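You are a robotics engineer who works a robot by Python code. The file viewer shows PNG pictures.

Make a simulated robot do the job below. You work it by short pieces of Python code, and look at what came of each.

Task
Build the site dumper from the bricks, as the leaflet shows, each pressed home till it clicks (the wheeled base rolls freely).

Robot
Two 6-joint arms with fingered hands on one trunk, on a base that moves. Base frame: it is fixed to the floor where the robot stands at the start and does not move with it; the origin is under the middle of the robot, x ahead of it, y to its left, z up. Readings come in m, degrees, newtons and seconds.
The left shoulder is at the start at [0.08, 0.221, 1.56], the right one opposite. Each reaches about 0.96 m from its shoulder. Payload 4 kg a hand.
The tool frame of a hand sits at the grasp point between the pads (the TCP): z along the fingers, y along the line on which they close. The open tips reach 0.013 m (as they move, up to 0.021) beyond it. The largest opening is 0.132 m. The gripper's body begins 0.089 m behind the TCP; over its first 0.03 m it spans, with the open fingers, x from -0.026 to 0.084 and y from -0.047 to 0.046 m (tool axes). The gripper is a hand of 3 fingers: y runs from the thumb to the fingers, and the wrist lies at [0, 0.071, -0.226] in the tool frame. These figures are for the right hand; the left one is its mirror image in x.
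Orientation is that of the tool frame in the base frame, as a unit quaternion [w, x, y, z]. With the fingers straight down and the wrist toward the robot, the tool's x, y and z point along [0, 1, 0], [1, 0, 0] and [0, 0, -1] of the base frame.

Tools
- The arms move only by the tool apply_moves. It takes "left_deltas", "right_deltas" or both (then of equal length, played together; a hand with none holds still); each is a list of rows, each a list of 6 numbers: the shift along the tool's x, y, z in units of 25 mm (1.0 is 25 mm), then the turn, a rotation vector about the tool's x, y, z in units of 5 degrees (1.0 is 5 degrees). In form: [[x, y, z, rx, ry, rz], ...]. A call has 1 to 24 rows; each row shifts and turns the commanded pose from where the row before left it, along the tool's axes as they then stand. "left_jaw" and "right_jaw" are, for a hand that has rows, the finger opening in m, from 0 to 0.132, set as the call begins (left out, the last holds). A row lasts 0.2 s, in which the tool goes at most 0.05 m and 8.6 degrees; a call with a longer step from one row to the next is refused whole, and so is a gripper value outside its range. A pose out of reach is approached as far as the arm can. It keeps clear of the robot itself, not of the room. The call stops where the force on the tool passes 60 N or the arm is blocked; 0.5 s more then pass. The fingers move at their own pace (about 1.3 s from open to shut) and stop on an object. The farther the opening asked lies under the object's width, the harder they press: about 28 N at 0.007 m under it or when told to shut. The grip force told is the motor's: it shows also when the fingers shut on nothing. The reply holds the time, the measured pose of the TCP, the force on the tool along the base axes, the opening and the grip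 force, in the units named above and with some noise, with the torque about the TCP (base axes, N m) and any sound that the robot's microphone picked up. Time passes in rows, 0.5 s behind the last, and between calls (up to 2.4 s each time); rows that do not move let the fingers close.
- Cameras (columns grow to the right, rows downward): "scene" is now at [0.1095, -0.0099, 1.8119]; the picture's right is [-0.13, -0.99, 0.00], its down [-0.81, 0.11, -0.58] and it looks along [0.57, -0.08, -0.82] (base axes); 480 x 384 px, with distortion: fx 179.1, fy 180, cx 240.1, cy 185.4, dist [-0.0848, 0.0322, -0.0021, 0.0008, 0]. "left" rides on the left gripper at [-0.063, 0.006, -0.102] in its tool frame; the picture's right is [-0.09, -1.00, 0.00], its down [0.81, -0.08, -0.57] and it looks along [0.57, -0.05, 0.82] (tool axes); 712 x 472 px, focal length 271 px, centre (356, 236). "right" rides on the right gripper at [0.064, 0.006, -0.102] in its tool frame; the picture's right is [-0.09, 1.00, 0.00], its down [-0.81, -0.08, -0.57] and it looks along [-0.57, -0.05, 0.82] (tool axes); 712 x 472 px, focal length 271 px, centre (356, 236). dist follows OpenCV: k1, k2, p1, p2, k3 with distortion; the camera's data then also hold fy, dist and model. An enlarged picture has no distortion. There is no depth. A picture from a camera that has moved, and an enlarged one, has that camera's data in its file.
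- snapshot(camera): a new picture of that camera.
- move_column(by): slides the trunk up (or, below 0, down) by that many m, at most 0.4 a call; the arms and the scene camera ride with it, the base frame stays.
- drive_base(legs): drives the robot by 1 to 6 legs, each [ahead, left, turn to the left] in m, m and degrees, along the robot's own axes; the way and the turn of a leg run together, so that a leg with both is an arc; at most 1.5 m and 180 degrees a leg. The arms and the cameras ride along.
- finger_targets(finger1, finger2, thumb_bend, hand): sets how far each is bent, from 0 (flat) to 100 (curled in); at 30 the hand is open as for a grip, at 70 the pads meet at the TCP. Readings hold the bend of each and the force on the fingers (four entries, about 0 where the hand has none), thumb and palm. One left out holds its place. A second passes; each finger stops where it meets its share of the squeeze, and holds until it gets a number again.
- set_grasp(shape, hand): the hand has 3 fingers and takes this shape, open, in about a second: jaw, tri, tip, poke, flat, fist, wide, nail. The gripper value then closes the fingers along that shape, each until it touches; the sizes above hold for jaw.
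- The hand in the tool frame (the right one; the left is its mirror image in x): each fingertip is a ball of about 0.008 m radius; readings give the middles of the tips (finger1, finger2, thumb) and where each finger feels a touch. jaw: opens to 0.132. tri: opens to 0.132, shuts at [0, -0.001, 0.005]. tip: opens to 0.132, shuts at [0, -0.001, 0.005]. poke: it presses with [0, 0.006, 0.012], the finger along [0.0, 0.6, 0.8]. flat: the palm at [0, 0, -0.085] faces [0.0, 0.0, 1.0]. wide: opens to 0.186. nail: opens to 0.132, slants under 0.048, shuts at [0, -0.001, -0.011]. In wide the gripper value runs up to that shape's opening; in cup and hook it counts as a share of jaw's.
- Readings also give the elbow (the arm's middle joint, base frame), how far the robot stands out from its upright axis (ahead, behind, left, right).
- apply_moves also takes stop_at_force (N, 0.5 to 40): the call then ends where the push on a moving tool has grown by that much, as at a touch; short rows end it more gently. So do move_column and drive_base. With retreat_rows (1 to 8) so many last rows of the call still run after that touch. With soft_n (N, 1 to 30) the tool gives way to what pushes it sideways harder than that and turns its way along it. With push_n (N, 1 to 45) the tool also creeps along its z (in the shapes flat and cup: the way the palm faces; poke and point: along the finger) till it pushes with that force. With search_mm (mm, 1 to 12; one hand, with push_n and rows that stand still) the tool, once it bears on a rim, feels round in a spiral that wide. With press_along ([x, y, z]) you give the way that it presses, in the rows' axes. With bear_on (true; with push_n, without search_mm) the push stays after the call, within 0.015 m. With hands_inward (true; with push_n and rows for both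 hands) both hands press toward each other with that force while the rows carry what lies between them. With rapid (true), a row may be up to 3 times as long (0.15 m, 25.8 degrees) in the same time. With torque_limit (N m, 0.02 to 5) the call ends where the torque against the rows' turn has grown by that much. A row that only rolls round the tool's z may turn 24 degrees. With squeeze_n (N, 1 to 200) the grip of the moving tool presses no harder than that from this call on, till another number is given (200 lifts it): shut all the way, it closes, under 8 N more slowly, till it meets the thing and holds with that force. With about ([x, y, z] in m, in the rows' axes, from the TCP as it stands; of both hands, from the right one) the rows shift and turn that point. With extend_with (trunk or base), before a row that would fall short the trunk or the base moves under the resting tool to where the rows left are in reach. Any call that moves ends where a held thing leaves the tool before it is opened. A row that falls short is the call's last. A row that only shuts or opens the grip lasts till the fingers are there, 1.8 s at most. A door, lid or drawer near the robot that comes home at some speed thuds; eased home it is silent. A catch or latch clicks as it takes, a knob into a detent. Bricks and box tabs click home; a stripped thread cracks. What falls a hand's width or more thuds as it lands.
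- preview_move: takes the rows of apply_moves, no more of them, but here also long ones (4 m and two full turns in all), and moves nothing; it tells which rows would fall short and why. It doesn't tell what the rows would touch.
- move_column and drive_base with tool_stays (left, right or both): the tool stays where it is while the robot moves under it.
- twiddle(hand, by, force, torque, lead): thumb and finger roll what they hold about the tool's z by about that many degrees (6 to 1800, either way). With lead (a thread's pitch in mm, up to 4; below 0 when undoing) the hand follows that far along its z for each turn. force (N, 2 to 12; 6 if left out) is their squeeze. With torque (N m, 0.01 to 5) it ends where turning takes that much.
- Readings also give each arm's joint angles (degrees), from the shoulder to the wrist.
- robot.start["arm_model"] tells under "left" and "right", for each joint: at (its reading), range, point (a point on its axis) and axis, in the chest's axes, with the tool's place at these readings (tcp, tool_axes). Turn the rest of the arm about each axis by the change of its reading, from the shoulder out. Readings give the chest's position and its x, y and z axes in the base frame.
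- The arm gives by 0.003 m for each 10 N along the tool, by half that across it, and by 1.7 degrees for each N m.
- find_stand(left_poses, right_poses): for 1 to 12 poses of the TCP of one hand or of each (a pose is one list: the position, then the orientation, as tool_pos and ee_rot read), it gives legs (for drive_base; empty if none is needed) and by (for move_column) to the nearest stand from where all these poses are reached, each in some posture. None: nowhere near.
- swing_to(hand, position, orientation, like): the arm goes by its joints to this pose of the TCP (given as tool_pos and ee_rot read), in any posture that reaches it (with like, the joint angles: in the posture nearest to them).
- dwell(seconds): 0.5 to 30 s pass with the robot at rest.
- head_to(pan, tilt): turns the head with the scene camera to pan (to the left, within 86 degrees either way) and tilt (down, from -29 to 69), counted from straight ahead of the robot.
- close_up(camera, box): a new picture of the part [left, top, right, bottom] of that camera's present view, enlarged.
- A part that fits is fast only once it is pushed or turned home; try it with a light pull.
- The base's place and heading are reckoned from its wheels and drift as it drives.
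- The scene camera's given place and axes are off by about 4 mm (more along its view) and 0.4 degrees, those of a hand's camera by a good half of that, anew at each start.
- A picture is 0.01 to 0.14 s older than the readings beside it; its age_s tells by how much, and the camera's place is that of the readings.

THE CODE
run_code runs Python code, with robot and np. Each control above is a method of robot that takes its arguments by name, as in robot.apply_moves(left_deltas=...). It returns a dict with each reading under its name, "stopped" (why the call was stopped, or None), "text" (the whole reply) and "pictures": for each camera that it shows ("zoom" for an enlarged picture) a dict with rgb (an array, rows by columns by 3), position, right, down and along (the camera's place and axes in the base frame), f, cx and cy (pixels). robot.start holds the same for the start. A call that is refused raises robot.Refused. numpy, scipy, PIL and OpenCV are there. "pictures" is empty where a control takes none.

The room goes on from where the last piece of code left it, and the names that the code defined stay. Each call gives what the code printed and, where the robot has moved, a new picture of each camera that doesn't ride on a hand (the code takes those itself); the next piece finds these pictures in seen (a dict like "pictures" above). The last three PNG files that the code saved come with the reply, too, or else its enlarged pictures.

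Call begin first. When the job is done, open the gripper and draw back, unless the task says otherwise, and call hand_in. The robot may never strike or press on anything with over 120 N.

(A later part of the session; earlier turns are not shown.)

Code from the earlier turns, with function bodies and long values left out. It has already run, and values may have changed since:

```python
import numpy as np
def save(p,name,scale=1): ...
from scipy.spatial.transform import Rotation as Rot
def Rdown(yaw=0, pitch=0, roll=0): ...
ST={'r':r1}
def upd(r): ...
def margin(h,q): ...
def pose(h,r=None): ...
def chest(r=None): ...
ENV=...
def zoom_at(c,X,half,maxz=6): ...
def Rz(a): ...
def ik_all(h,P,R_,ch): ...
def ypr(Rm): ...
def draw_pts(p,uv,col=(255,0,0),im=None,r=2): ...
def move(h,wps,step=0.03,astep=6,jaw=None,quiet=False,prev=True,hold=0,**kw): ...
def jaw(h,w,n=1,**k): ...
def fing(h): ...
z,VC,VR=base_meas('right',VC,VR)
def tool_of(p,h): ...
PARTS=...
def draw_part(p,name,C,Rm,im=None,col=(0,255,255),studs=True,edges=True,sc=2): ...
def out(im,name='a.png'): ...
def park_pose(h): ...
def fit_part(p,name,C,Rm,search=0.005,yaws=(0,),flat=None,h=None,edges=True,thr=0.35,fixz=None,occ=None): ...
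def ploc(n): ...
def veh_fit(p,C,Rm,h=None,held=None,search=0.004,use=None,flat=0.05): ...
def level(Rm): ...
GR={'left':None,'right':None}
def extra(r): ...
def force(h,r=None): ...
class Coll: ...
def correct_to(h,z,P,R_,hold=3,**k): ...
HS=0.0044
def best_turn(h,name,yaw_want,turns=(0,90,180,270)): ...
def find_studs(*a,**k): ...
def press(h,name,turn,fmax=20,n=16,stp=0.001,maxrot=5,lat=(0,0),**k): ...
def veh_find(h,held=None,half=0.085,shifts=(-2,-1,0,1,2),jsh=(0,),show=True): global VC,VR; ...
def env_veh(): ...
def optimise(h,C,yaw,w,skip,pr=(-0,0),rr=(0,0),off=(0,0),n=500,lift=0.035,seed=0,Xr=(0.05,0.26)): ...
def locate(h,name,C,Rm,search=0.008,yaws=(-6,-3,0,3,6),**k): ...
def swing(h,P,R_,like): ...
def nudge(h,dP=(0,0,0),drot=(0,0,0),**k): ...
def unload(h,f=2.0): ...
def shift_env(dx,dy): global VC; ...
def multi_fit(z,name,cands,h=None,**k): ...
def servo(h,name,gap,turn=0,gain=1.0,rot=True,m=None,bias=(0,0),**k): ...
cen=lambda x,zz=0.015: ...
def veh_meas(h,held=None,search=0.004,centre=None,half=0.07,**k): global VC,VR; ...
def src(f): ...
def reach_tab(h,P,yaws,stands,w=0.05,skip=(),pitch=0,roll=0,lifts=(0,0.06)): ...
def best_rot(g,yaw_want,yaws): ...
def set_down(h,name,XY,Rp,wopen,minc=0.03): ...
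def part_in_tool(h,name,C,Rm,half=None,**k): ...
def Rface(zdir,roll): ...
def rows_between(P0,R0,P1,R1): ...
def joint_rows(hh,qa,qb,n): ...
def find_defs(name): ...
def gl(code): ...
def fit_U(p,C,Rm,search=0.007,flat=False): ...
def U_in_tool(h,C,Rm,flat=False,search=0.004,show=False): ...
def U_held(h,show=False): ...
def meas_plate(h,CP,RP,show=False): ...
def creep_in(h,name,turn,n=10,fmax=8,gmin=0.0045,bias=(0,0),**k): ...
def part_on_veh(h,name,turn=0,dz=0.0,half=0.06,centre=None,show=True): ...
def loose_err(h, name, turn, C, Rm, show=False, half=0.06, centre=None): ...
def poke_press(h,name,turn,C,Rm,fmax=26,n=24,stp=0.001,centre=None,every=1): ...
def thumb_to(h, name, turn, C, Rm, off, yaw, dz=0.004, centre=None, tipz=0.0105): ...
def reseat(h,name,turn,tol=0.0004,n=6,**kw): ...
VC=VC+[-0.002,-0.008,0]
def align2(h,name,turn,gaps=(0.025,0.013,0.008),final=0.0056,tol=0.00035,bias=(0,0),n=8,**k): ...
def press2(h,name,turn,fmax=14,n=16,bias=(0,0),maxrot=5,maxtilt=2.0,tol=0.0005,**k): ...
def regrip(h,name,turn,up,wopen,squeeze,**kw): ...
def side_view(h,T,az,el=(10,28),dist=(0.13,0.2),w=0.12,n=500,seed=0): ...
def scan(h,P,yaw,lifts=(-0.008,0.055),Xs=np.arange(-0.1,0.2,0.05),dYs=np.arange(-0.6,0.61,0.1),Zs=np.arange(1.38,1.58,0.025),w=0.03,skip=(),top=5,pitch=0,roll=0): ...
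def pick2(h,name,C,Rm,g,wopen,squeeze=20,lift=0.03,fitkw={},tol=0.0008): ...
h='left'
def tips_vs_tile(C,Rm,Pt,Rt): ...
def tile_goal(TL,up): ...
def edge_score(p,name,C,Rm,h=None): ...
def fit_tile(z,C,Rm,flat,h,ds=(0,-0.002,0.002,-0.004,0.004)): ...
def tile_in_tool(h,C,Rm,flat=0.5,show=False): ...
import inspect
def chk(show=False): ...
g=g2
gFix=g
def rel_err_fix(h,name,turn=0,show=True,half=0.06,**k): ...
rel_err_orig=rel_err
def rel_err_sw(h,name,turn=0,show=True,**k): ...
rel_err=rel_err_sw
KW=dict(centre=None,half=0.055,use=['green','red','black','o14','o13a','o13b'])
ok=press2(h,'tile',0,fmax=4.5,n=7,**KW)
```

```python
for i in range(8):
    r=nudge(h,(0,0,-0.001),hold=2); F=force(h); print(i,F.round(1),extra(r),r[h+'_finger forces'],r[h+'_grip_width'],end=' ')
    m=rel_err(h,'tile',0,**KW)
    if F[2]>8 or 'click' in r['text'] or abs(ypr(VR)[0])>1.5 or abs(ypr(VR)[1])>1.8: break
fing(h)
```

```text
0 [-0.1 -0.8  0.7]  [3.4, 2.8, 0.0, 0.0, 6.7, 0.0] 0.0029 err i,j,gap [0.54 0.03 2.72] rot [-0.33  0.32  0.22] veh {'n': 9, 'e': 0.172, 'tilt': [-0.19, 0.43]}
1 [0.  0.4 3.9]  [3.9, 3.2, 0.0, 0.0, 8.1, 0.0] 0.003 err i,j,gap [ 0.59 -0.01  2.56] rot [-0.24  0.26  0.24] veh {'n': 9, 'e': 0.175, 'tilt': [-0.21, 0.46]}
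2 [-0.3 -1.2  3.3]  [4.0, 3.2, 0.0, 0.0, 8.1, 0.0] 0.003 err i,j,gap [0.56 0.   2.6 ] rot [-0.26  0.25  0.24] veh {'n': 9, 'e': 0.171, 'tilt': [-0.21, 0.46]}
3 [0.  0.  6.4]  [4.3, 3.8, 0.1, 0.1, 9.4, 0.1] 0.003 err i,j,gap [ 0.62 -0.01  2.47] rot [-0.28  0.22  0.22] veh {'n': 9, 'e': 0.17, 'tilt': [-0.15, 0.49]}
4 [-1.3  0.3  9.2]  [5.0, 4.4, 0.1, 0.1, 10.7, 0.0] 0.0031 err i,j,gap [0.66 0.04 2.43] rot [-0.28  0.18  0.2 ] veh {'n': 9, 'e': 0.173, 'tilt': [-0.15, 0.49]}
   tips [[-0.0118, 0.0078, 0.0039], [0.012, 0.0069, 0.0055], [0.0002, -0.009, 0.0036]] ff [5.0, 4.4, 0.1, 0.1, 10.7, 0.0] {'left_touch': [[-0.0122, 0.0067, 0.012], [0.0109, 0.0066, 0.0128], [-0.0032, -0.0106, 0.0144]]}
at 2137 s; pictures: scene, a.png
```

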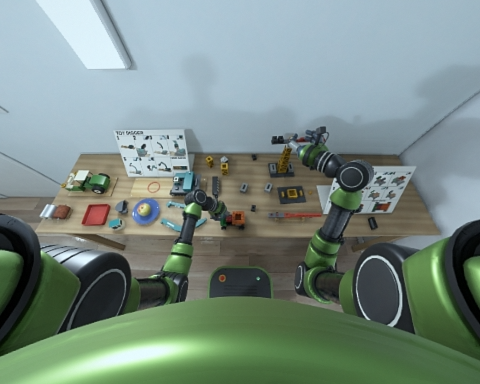

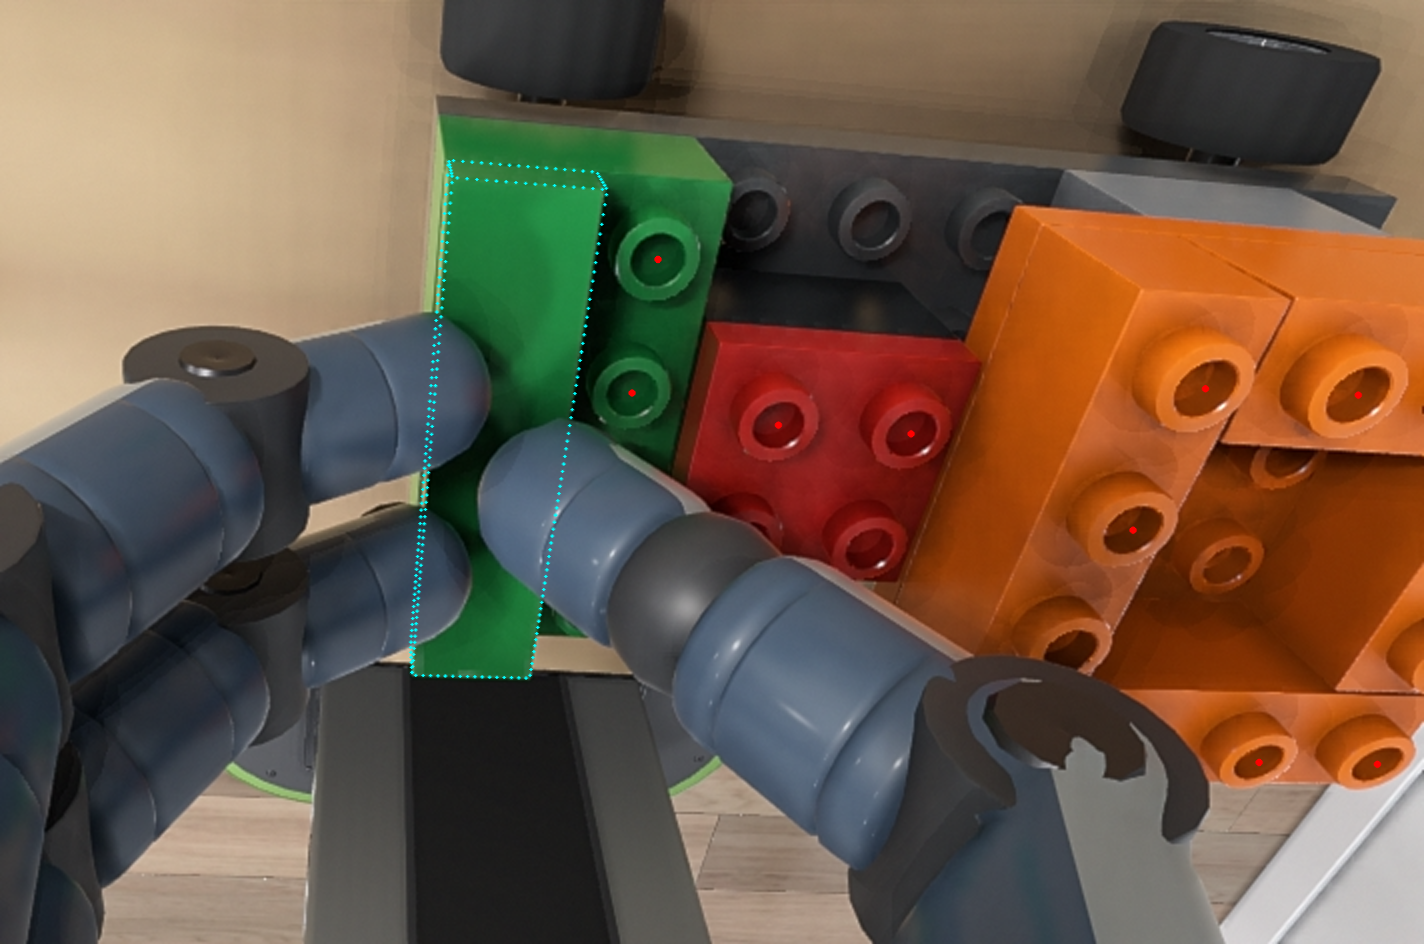

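```python
for i in range(8):
    r=nudge(h,(0,0,-0.0007),hold=2); F=force(h); print(i,F.round(1),extra(r),r[h+'_finger forces'],r[h+'_grip_width'],end=' ')
    m=rel_err(h,'tile',0,**KW)
    if F[2]>18 or 'click' in r['text'] or abs(ypr(VR)[0])>1.2 or abs(ypr(VR)[1])>1.6: break
fing(h); print(VC,ypr(VR))
```

```text
0 [-0.4  0.3  9.1]  [4.8, 4.6, 0.0, 0.0, 10.8, 0.0] 0.0031 err i,j,gap [0.65 0.05 2.42] rot [-0.31  0.21  0.21] veh {'n': 9, 'e': 0.172, 'tilt': [-0.14, 0.47]}
1 [-2.2 -0.5 11.5]  [4.9, 5.3, 0.1, 0.0, 14.9, 0.0] 0.0035 err i,j,gap [0.65 0.07 2.18] rot [-0.29  1.44  0.37] veh {'n': 9, 'e': 0.144, 'tilt': [-0.13, -0.81]}
2 [-1.  -0.8  5.1]  [3.8, 4.2, 0.0, 0.1, 14.9, 0.0] 0.0035 err i,j,gap [ 0.02 -0.9   0.98] rot [-0.35 12.04  0.34] veh {'n': 7, 'e': 0.125, 'tilt': [-0.13, -11.37]}
   tips [[-0.0124, 0.0076, 0.0051], [0.012, 0.0083, 0.0059], [0.0002, -0.009, 0.0036]] ff [3.8, 4.2, 0.0, 0.1, 14.9, 0.0] {'left_touch': [[-0.0112, 0.0059, 0.0126], [0.0116, 0.0056, 0.0133], [-0.0028, -0.0097, 0.0137]]}
[ 0.373  -0.5098  0.8066] [ -0.13 -11.37 -89.52]
at 2141 s; pictures: scene, a.png
```

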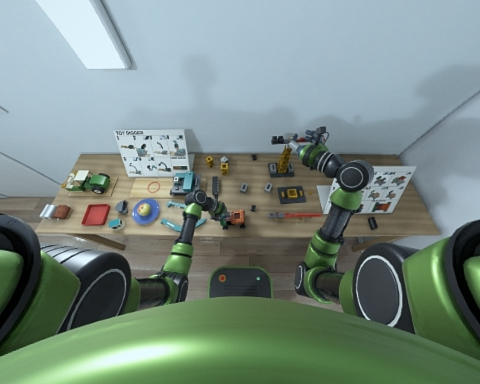

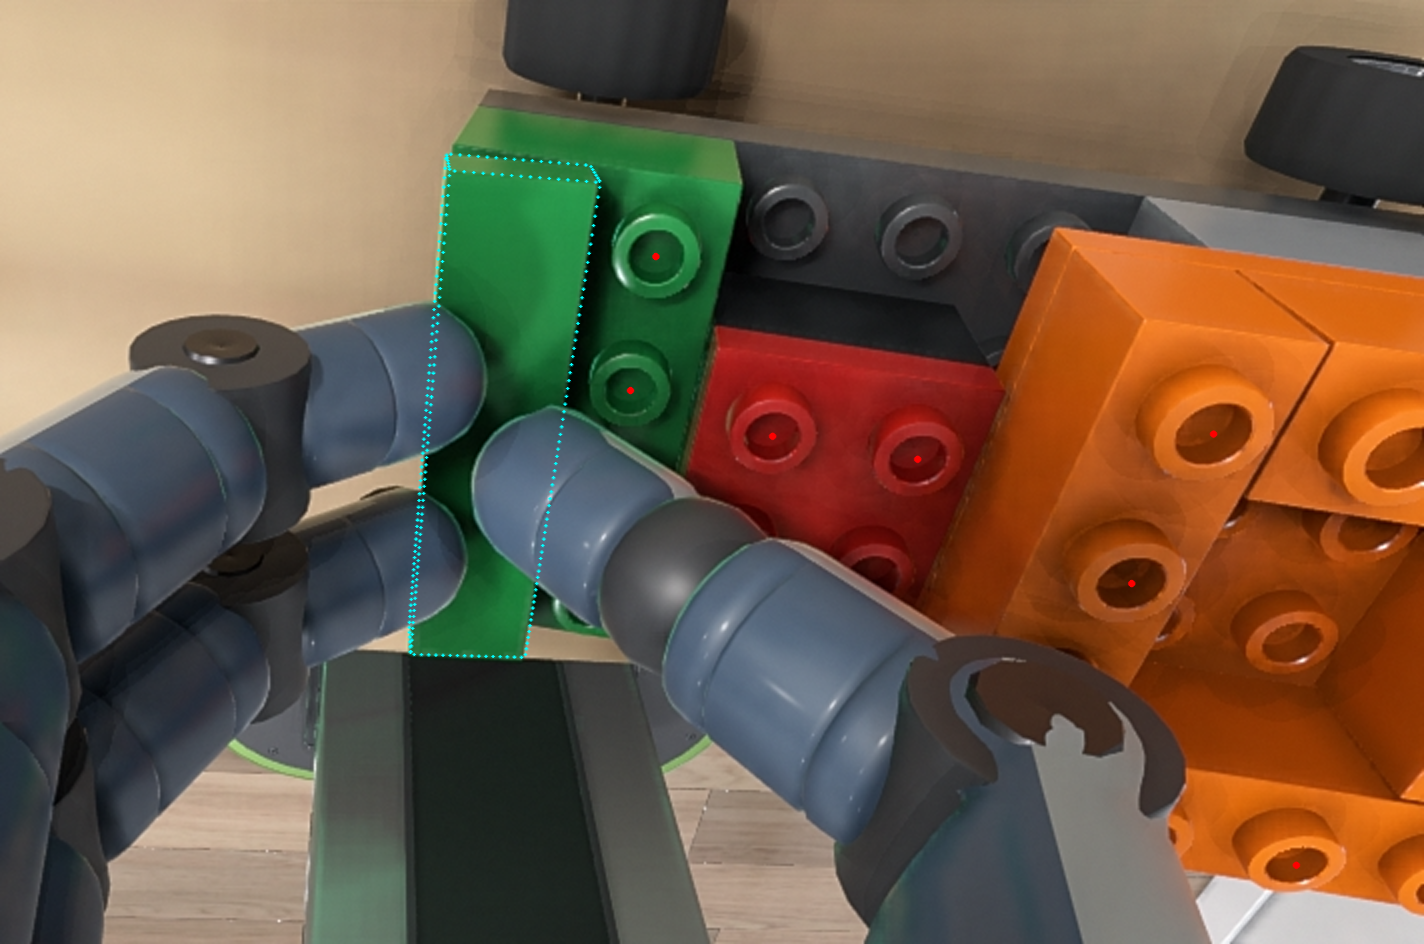

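```python
for i in range(10):
    r=nudge(h,(0,0,0.0006),hold=2); F=force(h); print(i,F.round(1),extra(r),r[h+'_finger forces'],r[h+'_grip_width'],end=' ')
    m=rel_err(h,'tile',0,search=0.006,**KW)
    if abs(ypr(VR)[1])<1.0 : break
    if F[2]<1.5: break
fing(h); print(VC,ypr(VR))
```

```text
0 [-0.9  0.6  4.1]  [3.8, 4.2, 0.1, 0.1, 13.5, 0.1] 0.0035 err i,j,gap [ 0.   -0.89  1.04] rot [-0.43 11.98  0.3 ] veh {'n': 7, 'e': 0.113, 'tilt': [-0.06, -11.26]}
1 [-0.4 -0.   4.6]  [3.9, 4.5, 0.1, 0.0, 13.1, 0.0] 0.0035 err i,j,gap [ 0.26 -0.93  0.88] rot [-0.36  6.84  0.21] veh {'n': 7, 'e': 0.114, 'tilt': [-0.21, -6.15]}
2 [-2.1  0.   4. ]  [4.0, 4.3, 0.0, 0.0, 12.7, 0.0] 0.0035 err i,j,gap [ 0.3  -0.9   0.92] rot [-0.44  5.27  0.26] veh {'n': 7, 'e': 0.118, 'tilt': [-0.22, -4.59]}
3 [-2.5  0.1  3.8]  [4.0, 4.5, 0.0, 0.0, 13.2, 0.0] 0.0035 err i,j,gap [ 0.31 -0.9   0.85] rot [-0.44  5.08  0.28] veh {'n': 7, 'e': 0.115, 'tilt': [-0.24, -4.4]}
4 [-0.9 -0.1  3. ]  [3.7, 4.2, 0.1, 0.0, 13.1, 0.0] 0.0035 err i,j,gap [ 0.53 -0.91  0.8 ] rot [-0.43  0.22  0.08] veh {'n': 9, 'e': 0.161, 'tilt': [-0.11, 0.54]}
   tips [[-0.0118, 0.0082, 0.0029], [0.0114, 0.0086, 0.0035], [0.0002, -0.009, 0.0036]] ff [3.7, 4.2, 0.1, 0.0, 13.1, 0.0] {'left_touch': [[-0.0104, 0.0061, 0.0131], [0.0119, 0.0059, 0.0133], [-0.004, -0.0101, 0.0135]]}
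[ 0.374  -0.5071  0.797 ] [ -0.11   0.54 -89.35]
at 2144 s; pictures: scene, a.png
```

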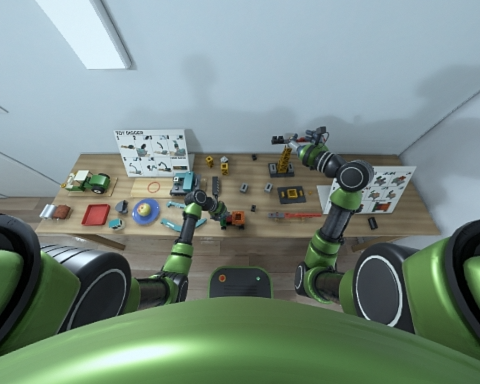

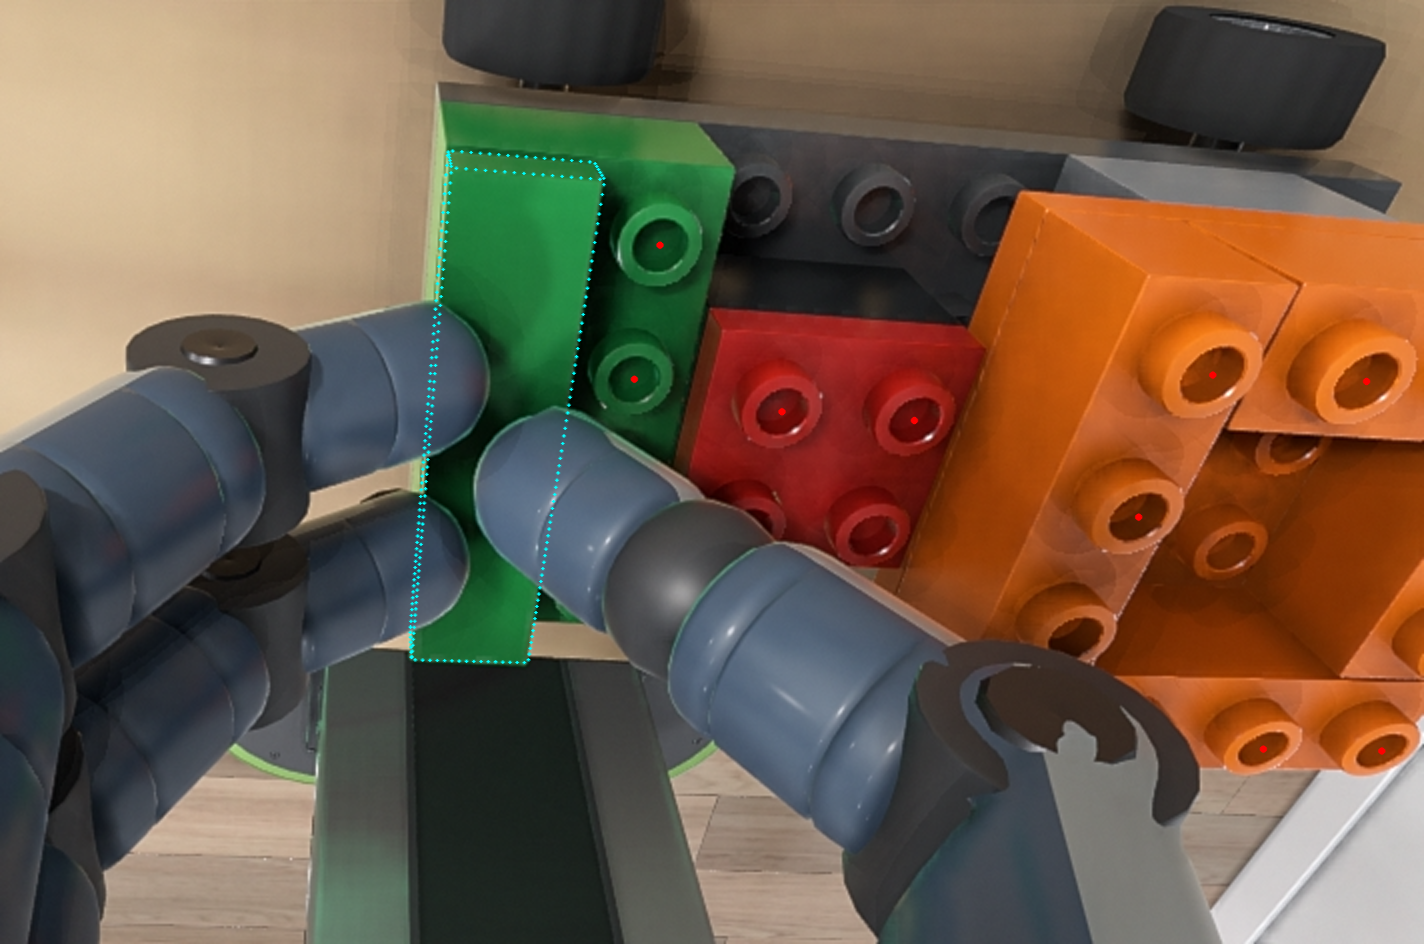

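```python
Pt,Rt=pose(h); CT=Pt+Rt@gFix[0]; RT=Rt@gFix[1]
r=nudge(h,(0,0,0.0007),hold=1)
r=jaw(h,0.009,n=2); print(force(h).round(1),extra(r),r[h+'_finger forces'],r[h+'_grip_width'])
r=nudge(h,(0,0,0.004),step=0.002,hold=1); print(force(h).round(1),extra(r),r[h+'_finger forces'])
r=nudge(h,(0,0,0.016),step=0.005,hold=1); GR[h]=None
r=jaw(h,0.09,n=2,squeeze_n=200)
r=nudge(h,(-0.03,0,0.0),step=0.01,hold=3)
z,iv,UV=veh_meas(h,None,centre=cen(-0.03,0.02),half=0.055,use=KW['use']); print(iv,VC,ypr(VR))
z=zoom_at(h,cen(-0.055,0.018),0.04)
save(z,'b.png') if False else out(z['rgb'],'b.png')
```

```text
[-0.  -0.1  3.5]  [0.0, 0.1, 0.0, 0.0, 3.2, 0.0] 0.0093
[-0.  -0.4  0.2]  [0.0, 0.0, 0.0, 0.1, 0.0, 0.0]
{'n': 13, 'e': 0.153, 'tilt': [-0.01, 0.51]} [ 0.374  -0.511   0.7966] [ -0.01   0.51 -89.33]
at 2151 s; pictures: scene, b.png
```

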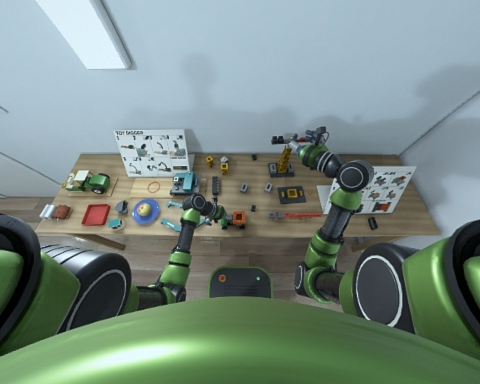

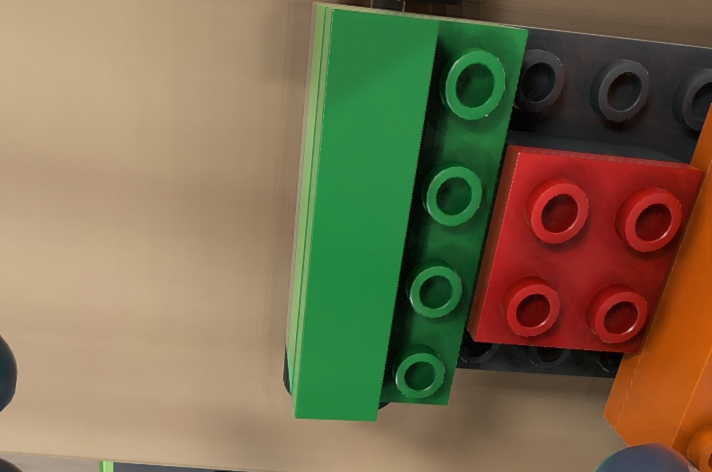

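```python
for b in ['green','red','grey','plate','o14','tile','win','round']: print(b,ploc(b),PARTS[b])
r=jaw(h,0.014,n=3); fing(h); print(r[h+'_grip_width'])
tp=np.mean([np.array(upd(robot.dwell(seconds=0.5))[h+'_fingertips']) for _ in range(3)],0); print(tp)
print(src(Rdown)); print(ENV['v_o14'])
```

```text
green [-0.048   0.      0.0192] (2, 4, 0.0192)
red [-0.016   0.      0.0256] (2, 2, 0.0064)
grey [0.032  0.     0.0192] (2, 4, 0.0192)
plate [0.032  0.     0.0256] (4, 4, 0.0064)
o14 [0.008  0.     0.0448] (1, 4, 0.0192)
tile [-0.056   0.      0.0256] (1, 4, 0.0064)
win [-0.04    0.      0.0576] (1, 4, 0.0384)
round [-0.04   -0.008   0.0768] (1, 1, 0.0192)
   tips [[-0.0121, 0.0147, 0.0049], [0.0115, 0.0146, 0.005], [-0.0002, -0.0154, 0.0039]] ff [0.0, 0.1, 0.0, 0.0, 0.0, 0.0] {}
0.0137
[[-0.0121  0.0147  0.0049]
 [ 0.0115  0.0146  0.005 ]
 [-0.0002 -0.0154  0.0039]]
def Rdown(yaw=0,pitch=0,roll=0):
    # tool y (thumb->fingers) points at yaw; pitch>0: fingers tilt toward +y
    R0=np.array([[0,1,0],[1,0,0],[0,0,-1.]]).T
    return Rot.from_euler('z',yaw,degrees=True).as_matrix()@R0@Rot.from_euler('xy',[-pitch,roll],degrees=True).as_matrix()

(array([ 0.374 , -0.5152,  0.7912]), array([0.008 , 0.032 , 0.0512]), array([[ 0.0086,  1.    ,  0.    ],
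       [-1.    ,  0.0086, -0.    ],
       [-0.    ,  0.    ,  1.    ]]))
at 2155 s; pictures: scene
```

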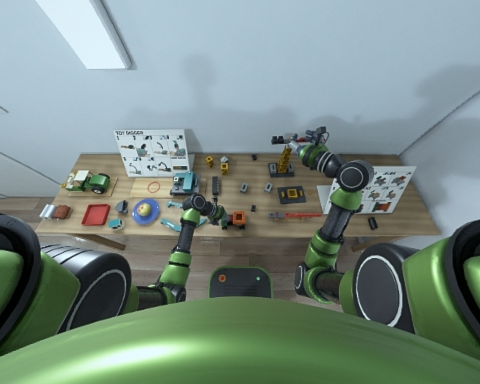

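```python
fmid=tp[:2].mean(0)
def goal3(cl,off=0.003,pitch=-10):
    Rg=Rdown(ypr(VR)[2]+180,pitch); return VC+level(VR)@np.array([-0.056+off,0,0.0303+cl])-Rg@fmid,Rg
def rep3(z):
    Pt,Rt=tool_of(z,h); X=(Pt+tp@Rt.T-VC)@VR; print('   tips in vehicle',(X*1000).round(1).tolist(),'veh',VC,ypr(VR)); return X
Pg,Rg=goal3(0.014); r=move(h,[(Pg,Rg)],step=0.008,astep=3,hold=3,stop_at_force=3,quiet=True); print(r['stopped'])
for cl in (0.008,0.004,0.004):
    z,iv,UV=veh_meas(h,None,**KW); rep3(z)
    Pg,Rg=goal3(cl); r=correct_to(h,z,Pg,Rg,step=0.004,stop_at_force=3); print(r['stopped'],force(h).round(1))
z,iv,UV=veh_meas(h,None,**KW); rep3(z); print(iv)
out(draw_pts(z,(UV+0.5)*2-0.5,(255,0,0),draw_part(z,'tile',VC+VR@ploc('tile'),VR,studs=False),3))
```

```text
None
   tips in vehicle [[-54.0, 13.9, 42.7], [-53.7, -9.7, 42.5], [-24.5, 2.1, 49.1]] veh [ 0.3727 -0.5109  0.7974] [ -0.12   0.52 -89.32]
None [-0.7  0.1  0.4]
   tips in vehicle [[-53.5, 10.8, 36.9], [-53.5, -12.8, 36.8], [-24.2, -1.2, 43.5]] veh [ 0.3734 -0.5115  0.7965] [ -0.01   0.33 -89.18]
None [-0.1  0.3 -0.5]
   tips in vehicle [[-53.4, 11.7, 34.4], [-53.4, -11.9, 34.4], [-24.0, -0.4, 40.8]] veh [ 0.3727 -0.51    0.7968] [ -0.07   0.57 -89.21]
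None [0.2 0.3 0.5]
   tips in vehicle [[-52.5, 12.0, 34.9], [-52.3, -11.6, 34.6], [-23.1, 0.2, 41.4]] veh [ 0.3734 -0.5111  0.7966] [ -0.14   0.54 -89.28]
{'n': 8, 'e': 0.141, 'tilt': [-0.14, 0.54]}
at 2160 s; pictures: scene, a.png
```

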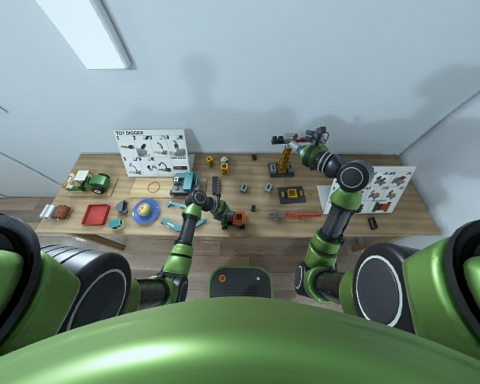

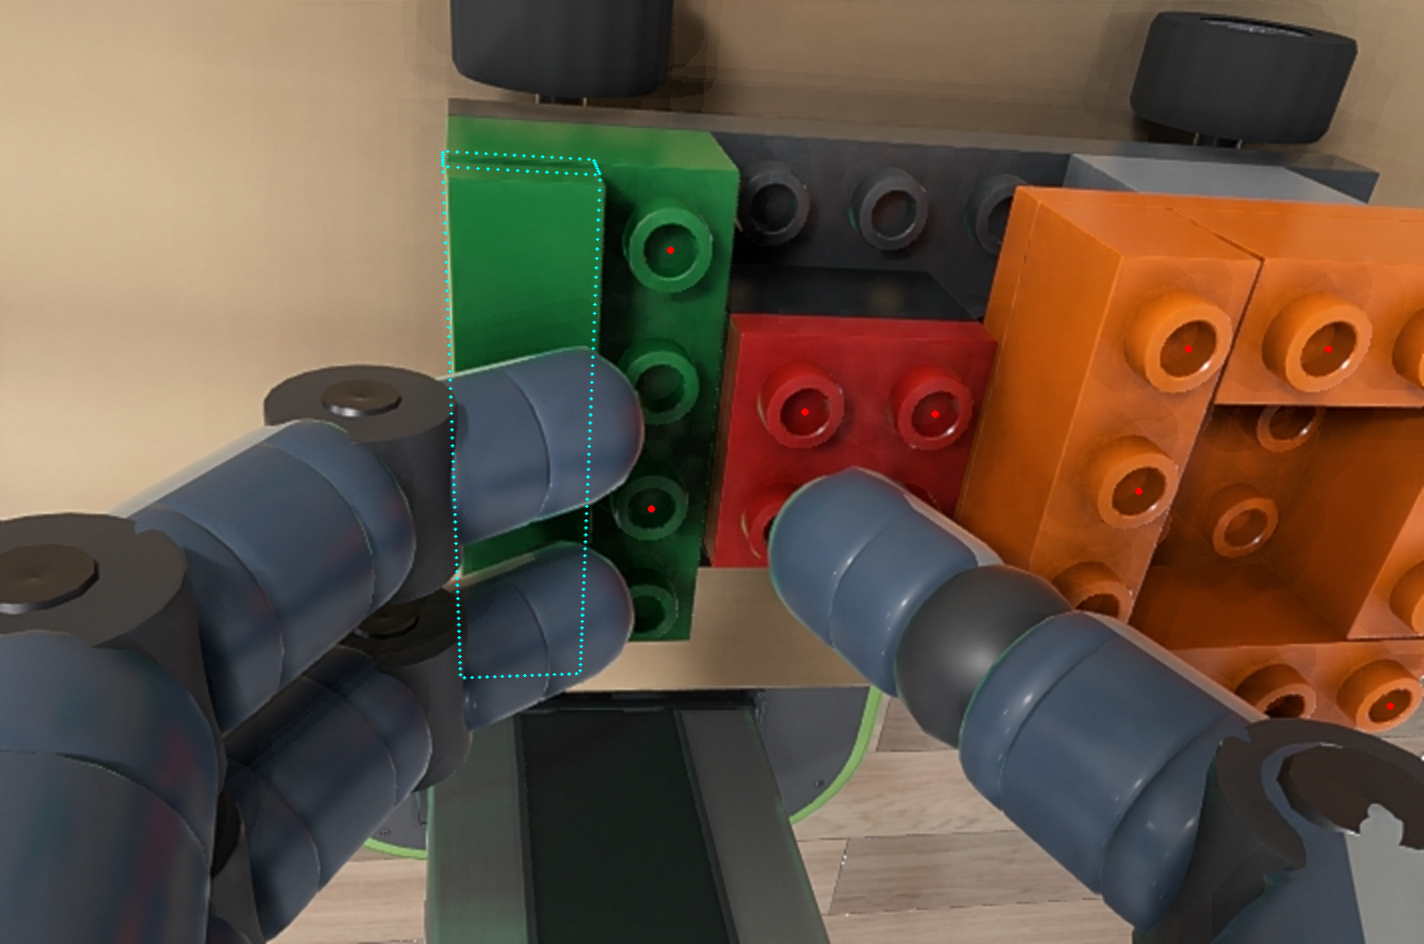

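```python
def press3(n,fmax,stp=0.001):
    for i in range(n):
        r=nudge(h,(0,0,-stp),hold=2); F=force(h); print(i,F.round(1),extra(r),r[h+'_finger forces'],r[h+'_grip_width'],r.get(h+'_touch'))
        z,iv,UV=veh_meas(h,None,**KW); rep3(z)
        if F[2]>fmax or 'click' in r['text'] or abs(ypr(VR)[0])>1.2 or abs(ypr(VR)[1]-0.5)>2.5: break
    out(draw_pts(z,(UV+0.5)*2-0.5,(255,0,0),draw_part(z,'tile',VC+VR@ploc('tile'),VR,studs=False),3))
    return 'click' in r['text']
ok=press3(10,6.5); print(ok)
```

```text
0 [ 0.1 -0.  -0.1]  [0.1, 0.0, 0.0, 0.0, 0.0, 0.0] 0.0141 None
   tips in vehicle [[-53.3, 12.0, 33.5], [-53.1, -11.6, 33.3], [-23.9, 0.2, 40.0]] veh [ 0.3728 -0.5113  0.797 ] [ -0.01   0.44 -89.21]
1 [ 0.   0.3 -0.8]  [0.0, 0.0, 0.1, 0.0, 0.0, 0.1] 0.0141 None
   tips in vehicle [[-53.1, 11.9, 32.8], [-52.9, -11.7, 32.6], [-23.7, 0.1, 39.3]] veh [ 0.3743 -0.5113  0.7974] [ -0.18   0.48 -89.31]
2 [ 0.4 -0.7  0.9]  [0.0, 0.0, 0.0, 0.0, 0.1, 0.1] 0.0141 None
   tips in vehicle [[-52.9, 12.0, 32.0], [-52.9, -11.6, 32.0], [-23.5, 0.0, 38.6]] veh [ 0.3737 -0.5122  0.7982] [  0.44   0.49 -88.8 ]
3 [-1.3 -0.3  1.3]  [0.6, 1.7, 0.1, 0.0, 0.0, 0.0] 0.0143 [[-0.0088, 0.0129, 0.0137], [0.0135, 0.0138, 0.0134], None]
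   tips in vehicle [[-53.6, 12.4, 31.1], [-53.4, -11.2, 31.0], [-24.2, 0.6, 37.6]] veh [ 0.375  -0.5115  0.7964] [ -0.03   0.4  -89.17]
4 [-0.2 -0.2  3. ]  [1.5, 1.7, 0.0, 0.0, 0.1, 0.0] 0.0147 [[-0.0088, 0.0126, 0.0143], [0.0139, 0.0136, 0.0142], None]
   tips in vehicle [[-53.7, 12.5, 30.8], [-53.5, -11.1, 30.6], [-24.2, 0.6, 37.2]] veh [ 0.3751 -0.5117  0.7963] [  0.02   0.36 -89.11]
5 [0.4 0.  3.8]  [1.7, 2.0, 0.0, 0.0, 0.0, 0.1] 0.0143 [[-0.0089, 0.0149, 0.0147], [0.0133, 0.0154, 0.0137], None]
   tips in vehicle [[-52.1, 12.3, 29.4], [-51.8, -11.3, 29.2], [-22.6, 0.5, 35.9]] veh [ 0.3739 -0.51    0.7978] [ -0.17   0.44 -89.3 ]
6 [-0.7 -0.2  5.8]  [2.9, 2.9, 0.0, 0.0, 0.0, 0.0] 0.0142 [[-0.0105, 0.0148, 0.0138], [0.013, 0.0154, 0.0136], None]
   tips in vehicle [[-52.6, 12.5, 29.1], [-52.5, -11.1, 28.9], [-23.2, 0.6, 35.5]] veh [ 0.374  -0.5099  0.7977] [ -0.05   0.41 -89.2 ]
7 [ 0.3 -0.   4.5]  [1.5, 2.2, 0.0, 0.0, 0.0, 0.1] 0.0142 [[-0.0111, 0.0174, 0.0127], [0.0119, 0.0178, 0.0122], None]
POOR vehicle fit {'n': 0, 'e': -1}
   tips in vehicle [[-52.0, 12.8, 27.1], [-51.8, -10.8, 26.9], [-22.5, 0.9, 33.4]] veh [ 0.374  -0.5099  0.7977] [ -0.05   0.41 -89.2 ]
8 [-0.5 -0.4  4.4]  [1.7, 2.2, 0.1, 0.1, 0.7, 0.0] 0.0143 [[-0.0099, 0.0192, 0.0126], [0.011, 0.0182, 0.0122], [0.0048, -0.0176, 0.0138]]
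POOR vehicle fit {'n': 0, 'e': -1}
   tips in vehicle [[-52.7, 12.6, 26.6], [-52.6, -11.0, 26.4], [-23.3, 0.7, 33.0]] veh [ 0.374  -0.5099  0.7977] [ -0.05   0.41 -89.2 ]
9 [ 0.7 -0.3  6.1]  [2.0, 2.6, 0.0, 0.1, 1.6, 0.1] 0.0131 [[-0.0111, 0.0182, 0.0115], [0.012, 0.0199, 0.0118], [0.0056, -0.017, 0.014]]
POOR vehicle fit {'n': 0, 'e': -1}
   tips in vehicle [[-51.3, 12.6, 26.0], [-51.1, -11.0, 25.8], [-21.9, 0.7, 32.4]] veh [ 0.374  -0.5099  0.7977] [ -0.05   0.41 -89.2 ]
False
at 2169 s; pictures: scene, a.png
```

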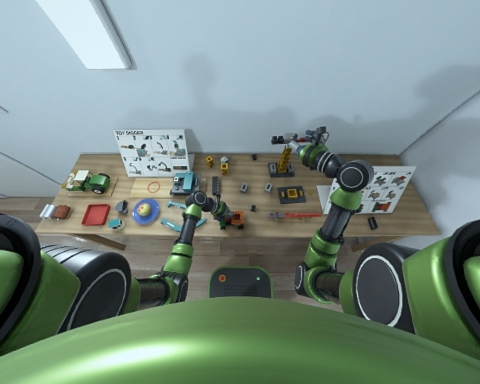

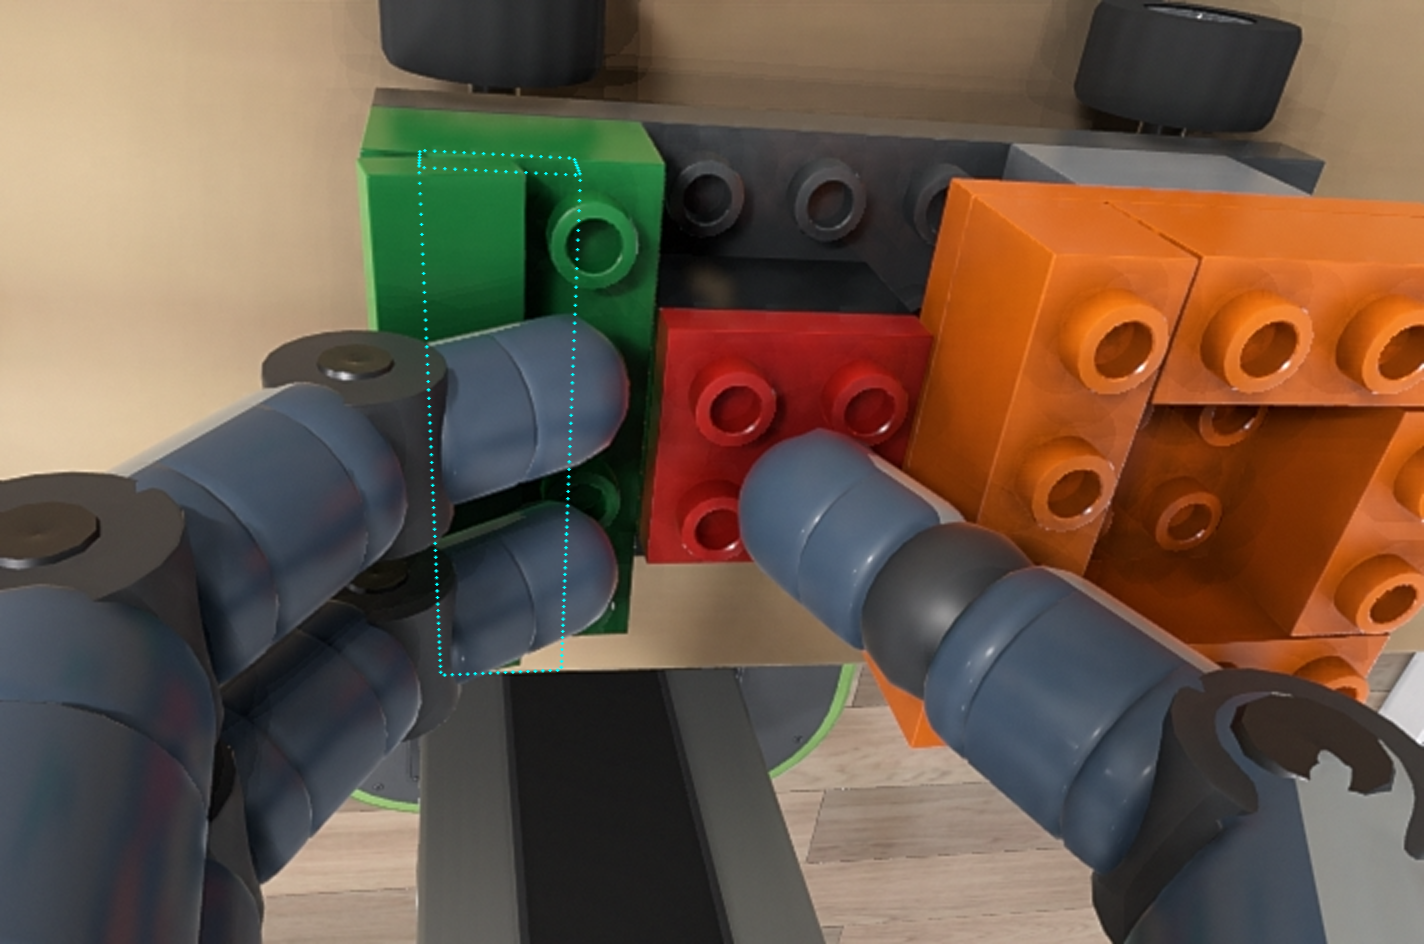

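```python
r=nudge(h,(0,0,0.004),step=0.001,hold=1); print(force(h).round(1),extra(r))
r=nudge(h,(0,0,0.016),step=0.004,hold=1)
r=jaw(h,0.08,n=2)
r=nudge(h,(0.01,0,0.0),step=0.01,hold=3)
z=veh_find(h,None,shifts=(-0.8,-0.4,0,0.4),show=False)
z,iv,UV=veh_meas(h,None,**KW); print(iv,VC,ypr(VR))
z=zoom_at(h,cen(-0.05,0.018),0.035)
C2,R2,info=fit_part(z,'tile',VC+VR@(ploc('tile')+[0,0,0.002]),VR,h=h,search=0.003)
print((VR.T@(C2-VC)-ploc('tile'))*1000,np.degrees(Rot.from_matrix(VR.T@R2).as_rotvec()),info)
out(draw_part(z,'tile',C2,R2,studs=False)); out(z['rgb'],'b.png')
```

```text
[0.9 0.4 2.4] 
hypotheses [(0, 0, 15), (0.4, 0, 15), (-0.8, 0, 7), (-0.4, 0, 7)]
vehicle [ 0.374  -0.5165  0.7977] [  0.09   0.37 -89.15] {'n': 15, 'e': 0.144}
{'n': 9, 'e': 0.103, 'tilt': [0.32, 0.48]} [ 0.3741 -0.5164  0.7978] [  0.32   0.48 -89.08]
[-0.3373  1.0041  4.9862] [ 0.4845 -2.7512 -0.0531] {'n': 0, 'es': -1, 'ee': 0.027, 'gap': -0.0}
at 2175 s; pictures: scene, a.png, b.png
```

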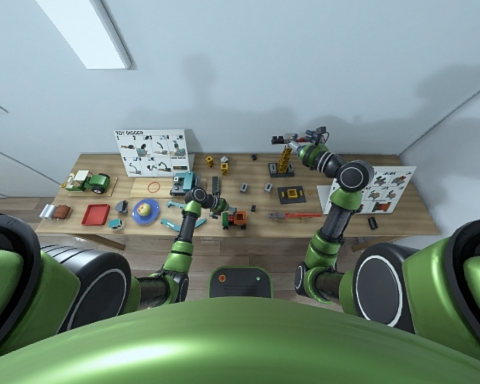

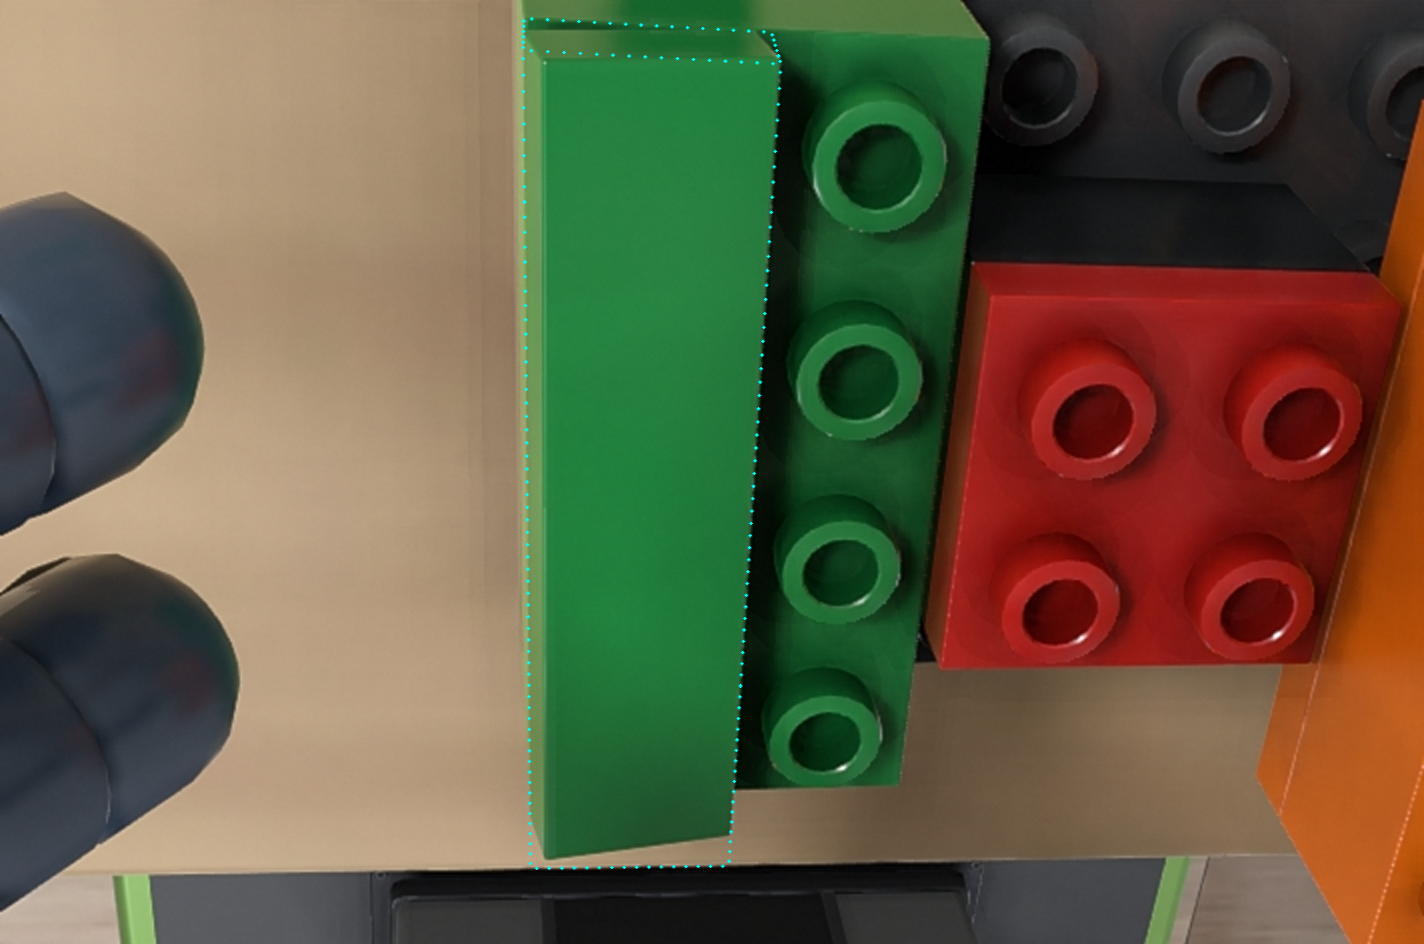

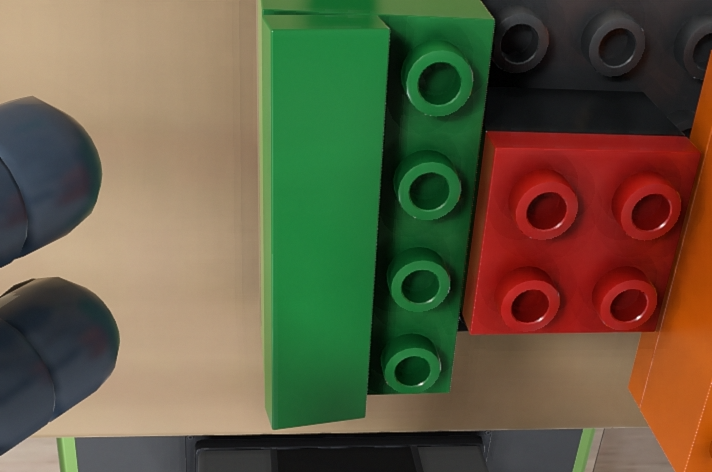

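```python
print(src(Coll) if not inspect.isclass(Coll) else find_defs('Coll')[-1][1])
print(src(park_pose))
print(ploc('o13a'),ploc('o13b'),ploc('o12'))
print(pose('right'), ST['r']['right_joint angles'], ST['r']['right_fingertips'])
for pit in (0,-10,-20):
  for yaw in (-90,-70,-110):
    Rg=Rdown(yaw,pit); Pg=VC+level(VR)@np.array([0.032,0.024,0.0448+0.0105])-Rg@np.array([0,-0.025,0.008])
    q=ik_all('right',Pg,Rg,chest()); print(pit,yaw,None if q is None else (q.round(0),round(margin('right',q),1)))
```

```text
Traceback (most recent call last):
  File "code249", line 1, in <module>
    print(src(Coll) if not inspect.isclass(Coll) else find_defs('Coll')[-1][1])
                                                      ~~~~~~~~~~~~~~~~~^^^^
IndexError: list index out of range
at 2175 s; pictures: none, as the robot has not moved
```

```python
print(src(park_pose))
print(ploc('o13a'),ploc('o13b'),ploc('o12'))
print(pose('right'), ST['r']['right_joint angles'], ST['r']['right_fingertips'])
for pit in (0,-10,-20):
  for yaw in (-90,-70,-110):
    Rg=Rdown(yaw,pit); Pg=VC+level(VR)@np.array([0.032,0.024,0.0448+0.0105])-Rg@np.array([0,-0.025,0.008])
    q=ik_all('right',Pg,Rg,chest()); print(pit,yaw,None if q is None else (q.round(0),round(margin('right',q),1),Coll('right',0.1)(q,True)))
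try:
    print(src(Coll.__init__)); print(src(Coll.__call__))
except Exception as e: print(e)
```

```text
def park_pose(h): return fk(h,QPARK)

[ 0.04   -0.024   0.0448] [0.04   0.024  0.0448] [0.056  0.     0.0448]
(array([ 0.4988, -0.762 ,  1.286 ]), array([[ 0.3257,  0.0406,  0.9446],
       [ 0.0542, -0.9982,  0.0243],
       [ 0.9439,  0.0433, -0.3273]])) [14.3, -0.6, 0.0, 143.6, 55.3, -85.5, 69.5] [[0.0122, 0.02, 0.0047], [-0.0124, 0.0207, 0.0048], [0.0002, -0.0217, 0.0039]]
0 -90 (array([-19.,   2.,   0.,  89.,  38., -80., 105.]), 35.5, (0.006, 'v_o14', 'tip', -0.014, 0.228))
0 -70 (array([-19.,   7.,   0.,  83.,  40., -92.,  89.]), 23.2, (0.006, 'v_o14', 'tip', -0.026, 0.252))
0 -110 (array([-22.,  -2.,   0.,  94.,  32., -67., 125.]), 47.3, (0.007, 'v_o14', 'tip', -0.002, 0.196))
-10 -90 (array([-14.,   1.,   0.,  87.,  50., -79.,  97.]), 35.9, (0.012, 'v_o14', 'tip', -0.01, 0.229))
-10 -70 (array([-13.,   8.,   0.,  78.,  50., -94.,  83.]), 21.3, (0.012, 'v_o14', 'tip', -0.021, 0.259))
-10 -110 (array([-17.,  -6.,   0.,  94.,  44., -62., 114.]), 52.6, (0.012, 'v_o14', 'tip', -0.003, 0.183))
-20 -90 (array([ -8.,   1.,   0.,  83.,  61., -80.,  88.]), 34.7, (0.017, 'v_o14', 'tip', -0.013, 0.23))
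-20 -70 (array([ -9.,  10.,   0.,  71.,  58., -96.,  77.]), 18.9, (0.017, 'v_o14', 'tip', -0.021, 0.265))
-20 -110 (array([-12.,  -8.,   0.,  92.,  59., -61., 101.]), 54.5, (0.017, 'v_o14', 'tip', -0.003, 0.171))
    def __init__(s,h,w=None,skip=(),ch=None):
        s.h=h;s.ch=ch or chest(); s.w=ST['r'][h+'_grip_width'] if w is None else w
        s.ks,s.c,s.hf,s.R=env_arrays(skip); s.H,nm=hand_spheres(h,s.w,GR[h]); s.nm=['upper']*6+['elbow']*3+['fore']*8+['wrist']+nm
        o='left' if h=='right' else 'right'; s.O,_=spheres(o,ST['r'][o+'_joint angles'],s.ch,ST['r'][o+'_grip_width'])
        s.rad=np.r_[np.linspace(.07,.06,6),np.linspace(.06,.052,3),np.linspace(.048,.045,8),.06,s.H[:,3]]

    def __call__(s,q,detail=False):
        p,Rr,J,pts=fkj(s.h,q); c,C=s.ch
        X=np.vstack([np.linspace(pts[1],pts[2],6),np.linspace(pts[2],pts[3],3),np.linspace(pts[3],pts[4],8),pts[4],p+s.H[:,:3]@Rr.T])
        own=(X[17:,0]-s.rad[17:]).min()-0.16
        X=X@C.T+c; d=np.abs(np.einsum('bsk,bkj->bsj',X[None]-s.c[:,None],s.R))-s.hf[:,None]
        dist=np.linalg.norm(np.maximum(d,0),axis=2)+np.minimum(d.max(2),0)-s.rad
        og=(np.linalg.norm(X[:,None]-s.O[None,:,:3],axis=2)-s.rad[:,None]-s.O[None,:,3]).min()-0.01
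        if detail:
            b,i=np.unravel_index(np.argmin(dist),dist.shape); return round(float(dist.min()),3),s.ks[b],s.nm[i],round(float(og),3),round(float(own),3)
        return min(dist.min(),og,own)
at 2175 s; pictures: none, as the robot has not moved
```

```python
h='left'
r=jaw(h,0.004,n=3)
tp=np.mean([np.array(upd(robot.dwell(seconds=0.5))[h+'_fingertips']) for _ in range(3)],0); fmid=tp[:2].mean(0); print(tp)
Pg,Rg=goal3(0.014,off=0.0,pitch=-14); r=move(h,[(Pg,Rg)],step=0.008,astep=3,hold=3,stop_at_force=3)
tR=np.array([0,-0.0285,0.004])
def goalR(cl,pit=-15,yaw=None,x=0.032,y=-0.024):
    Rg=Rdown(ypr(VR)[2] if yaw is None else yaw,pit); return VC+level(VR)@np.array([x,y,0.0448+0.0105+cl])-Rg@tR,Rg
for pit in (-10,-15,-20):
  for y in (-0.024,0.024):
    Pg,Rg=goalR(0.0,pit,y=y); q=ik_all('right',Pg,Rg,chest()); print(pit,y,q.round(0),round(margin('right',q),1),Coll('right',0.04)(q,True))
```

```text
[[-0.0118  0.0094  0.0046]
 [ 0.0123  0.0093  0.0049]
 [-0.0004 -0.0111  0.0039]]
t=2181.2 stop=None
 left P=[ 0.373  -0.4688  0.8485] F=[-1.   0.4  0.3] M=[0.   0.01 0.  ] w=0.0046 g=0.0 q=[-2.3, -5.8, 0.0, 92.0, 54.2, -84.6, 89.1]
-10 -0.024 [-15.  -6.   0.  94.  50. -79.  97.] 36.3 (0.002, 'v_o13a', 'tip', 0.004, 0.183)
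-10 0.024 [-13.   1.   0.  86.  50. -80.  96.] 35.4 (0.002, 'v_o13b', 'tip', 0.008, 0.231)
-15 -0.024 [-12.  -6.   0.  92.  55. -79.  92.] 35.7 (0.002, 'v_o13a', 'tip', 0.008, 0.184)
-15 0.024 [-11.   1.   0.  84.  55. -80.  91.] 34.9 (0.002, 'v_o13b', 'tip', 0.011, 0.232)
-20 -0.024 [ -9.  -6.   0.  90.  61. -80.  88.] 34.6 (0.002, 'v_o13a', 'tip', 0.012, 0.184)
-20 0.024 [ -8.   1.   0.  82.  61. -81.  87.] 34.1 (0.002, 'v_o13b', 'tip', 0.014, 0.232)
at 2181 s; pictures: scene
```

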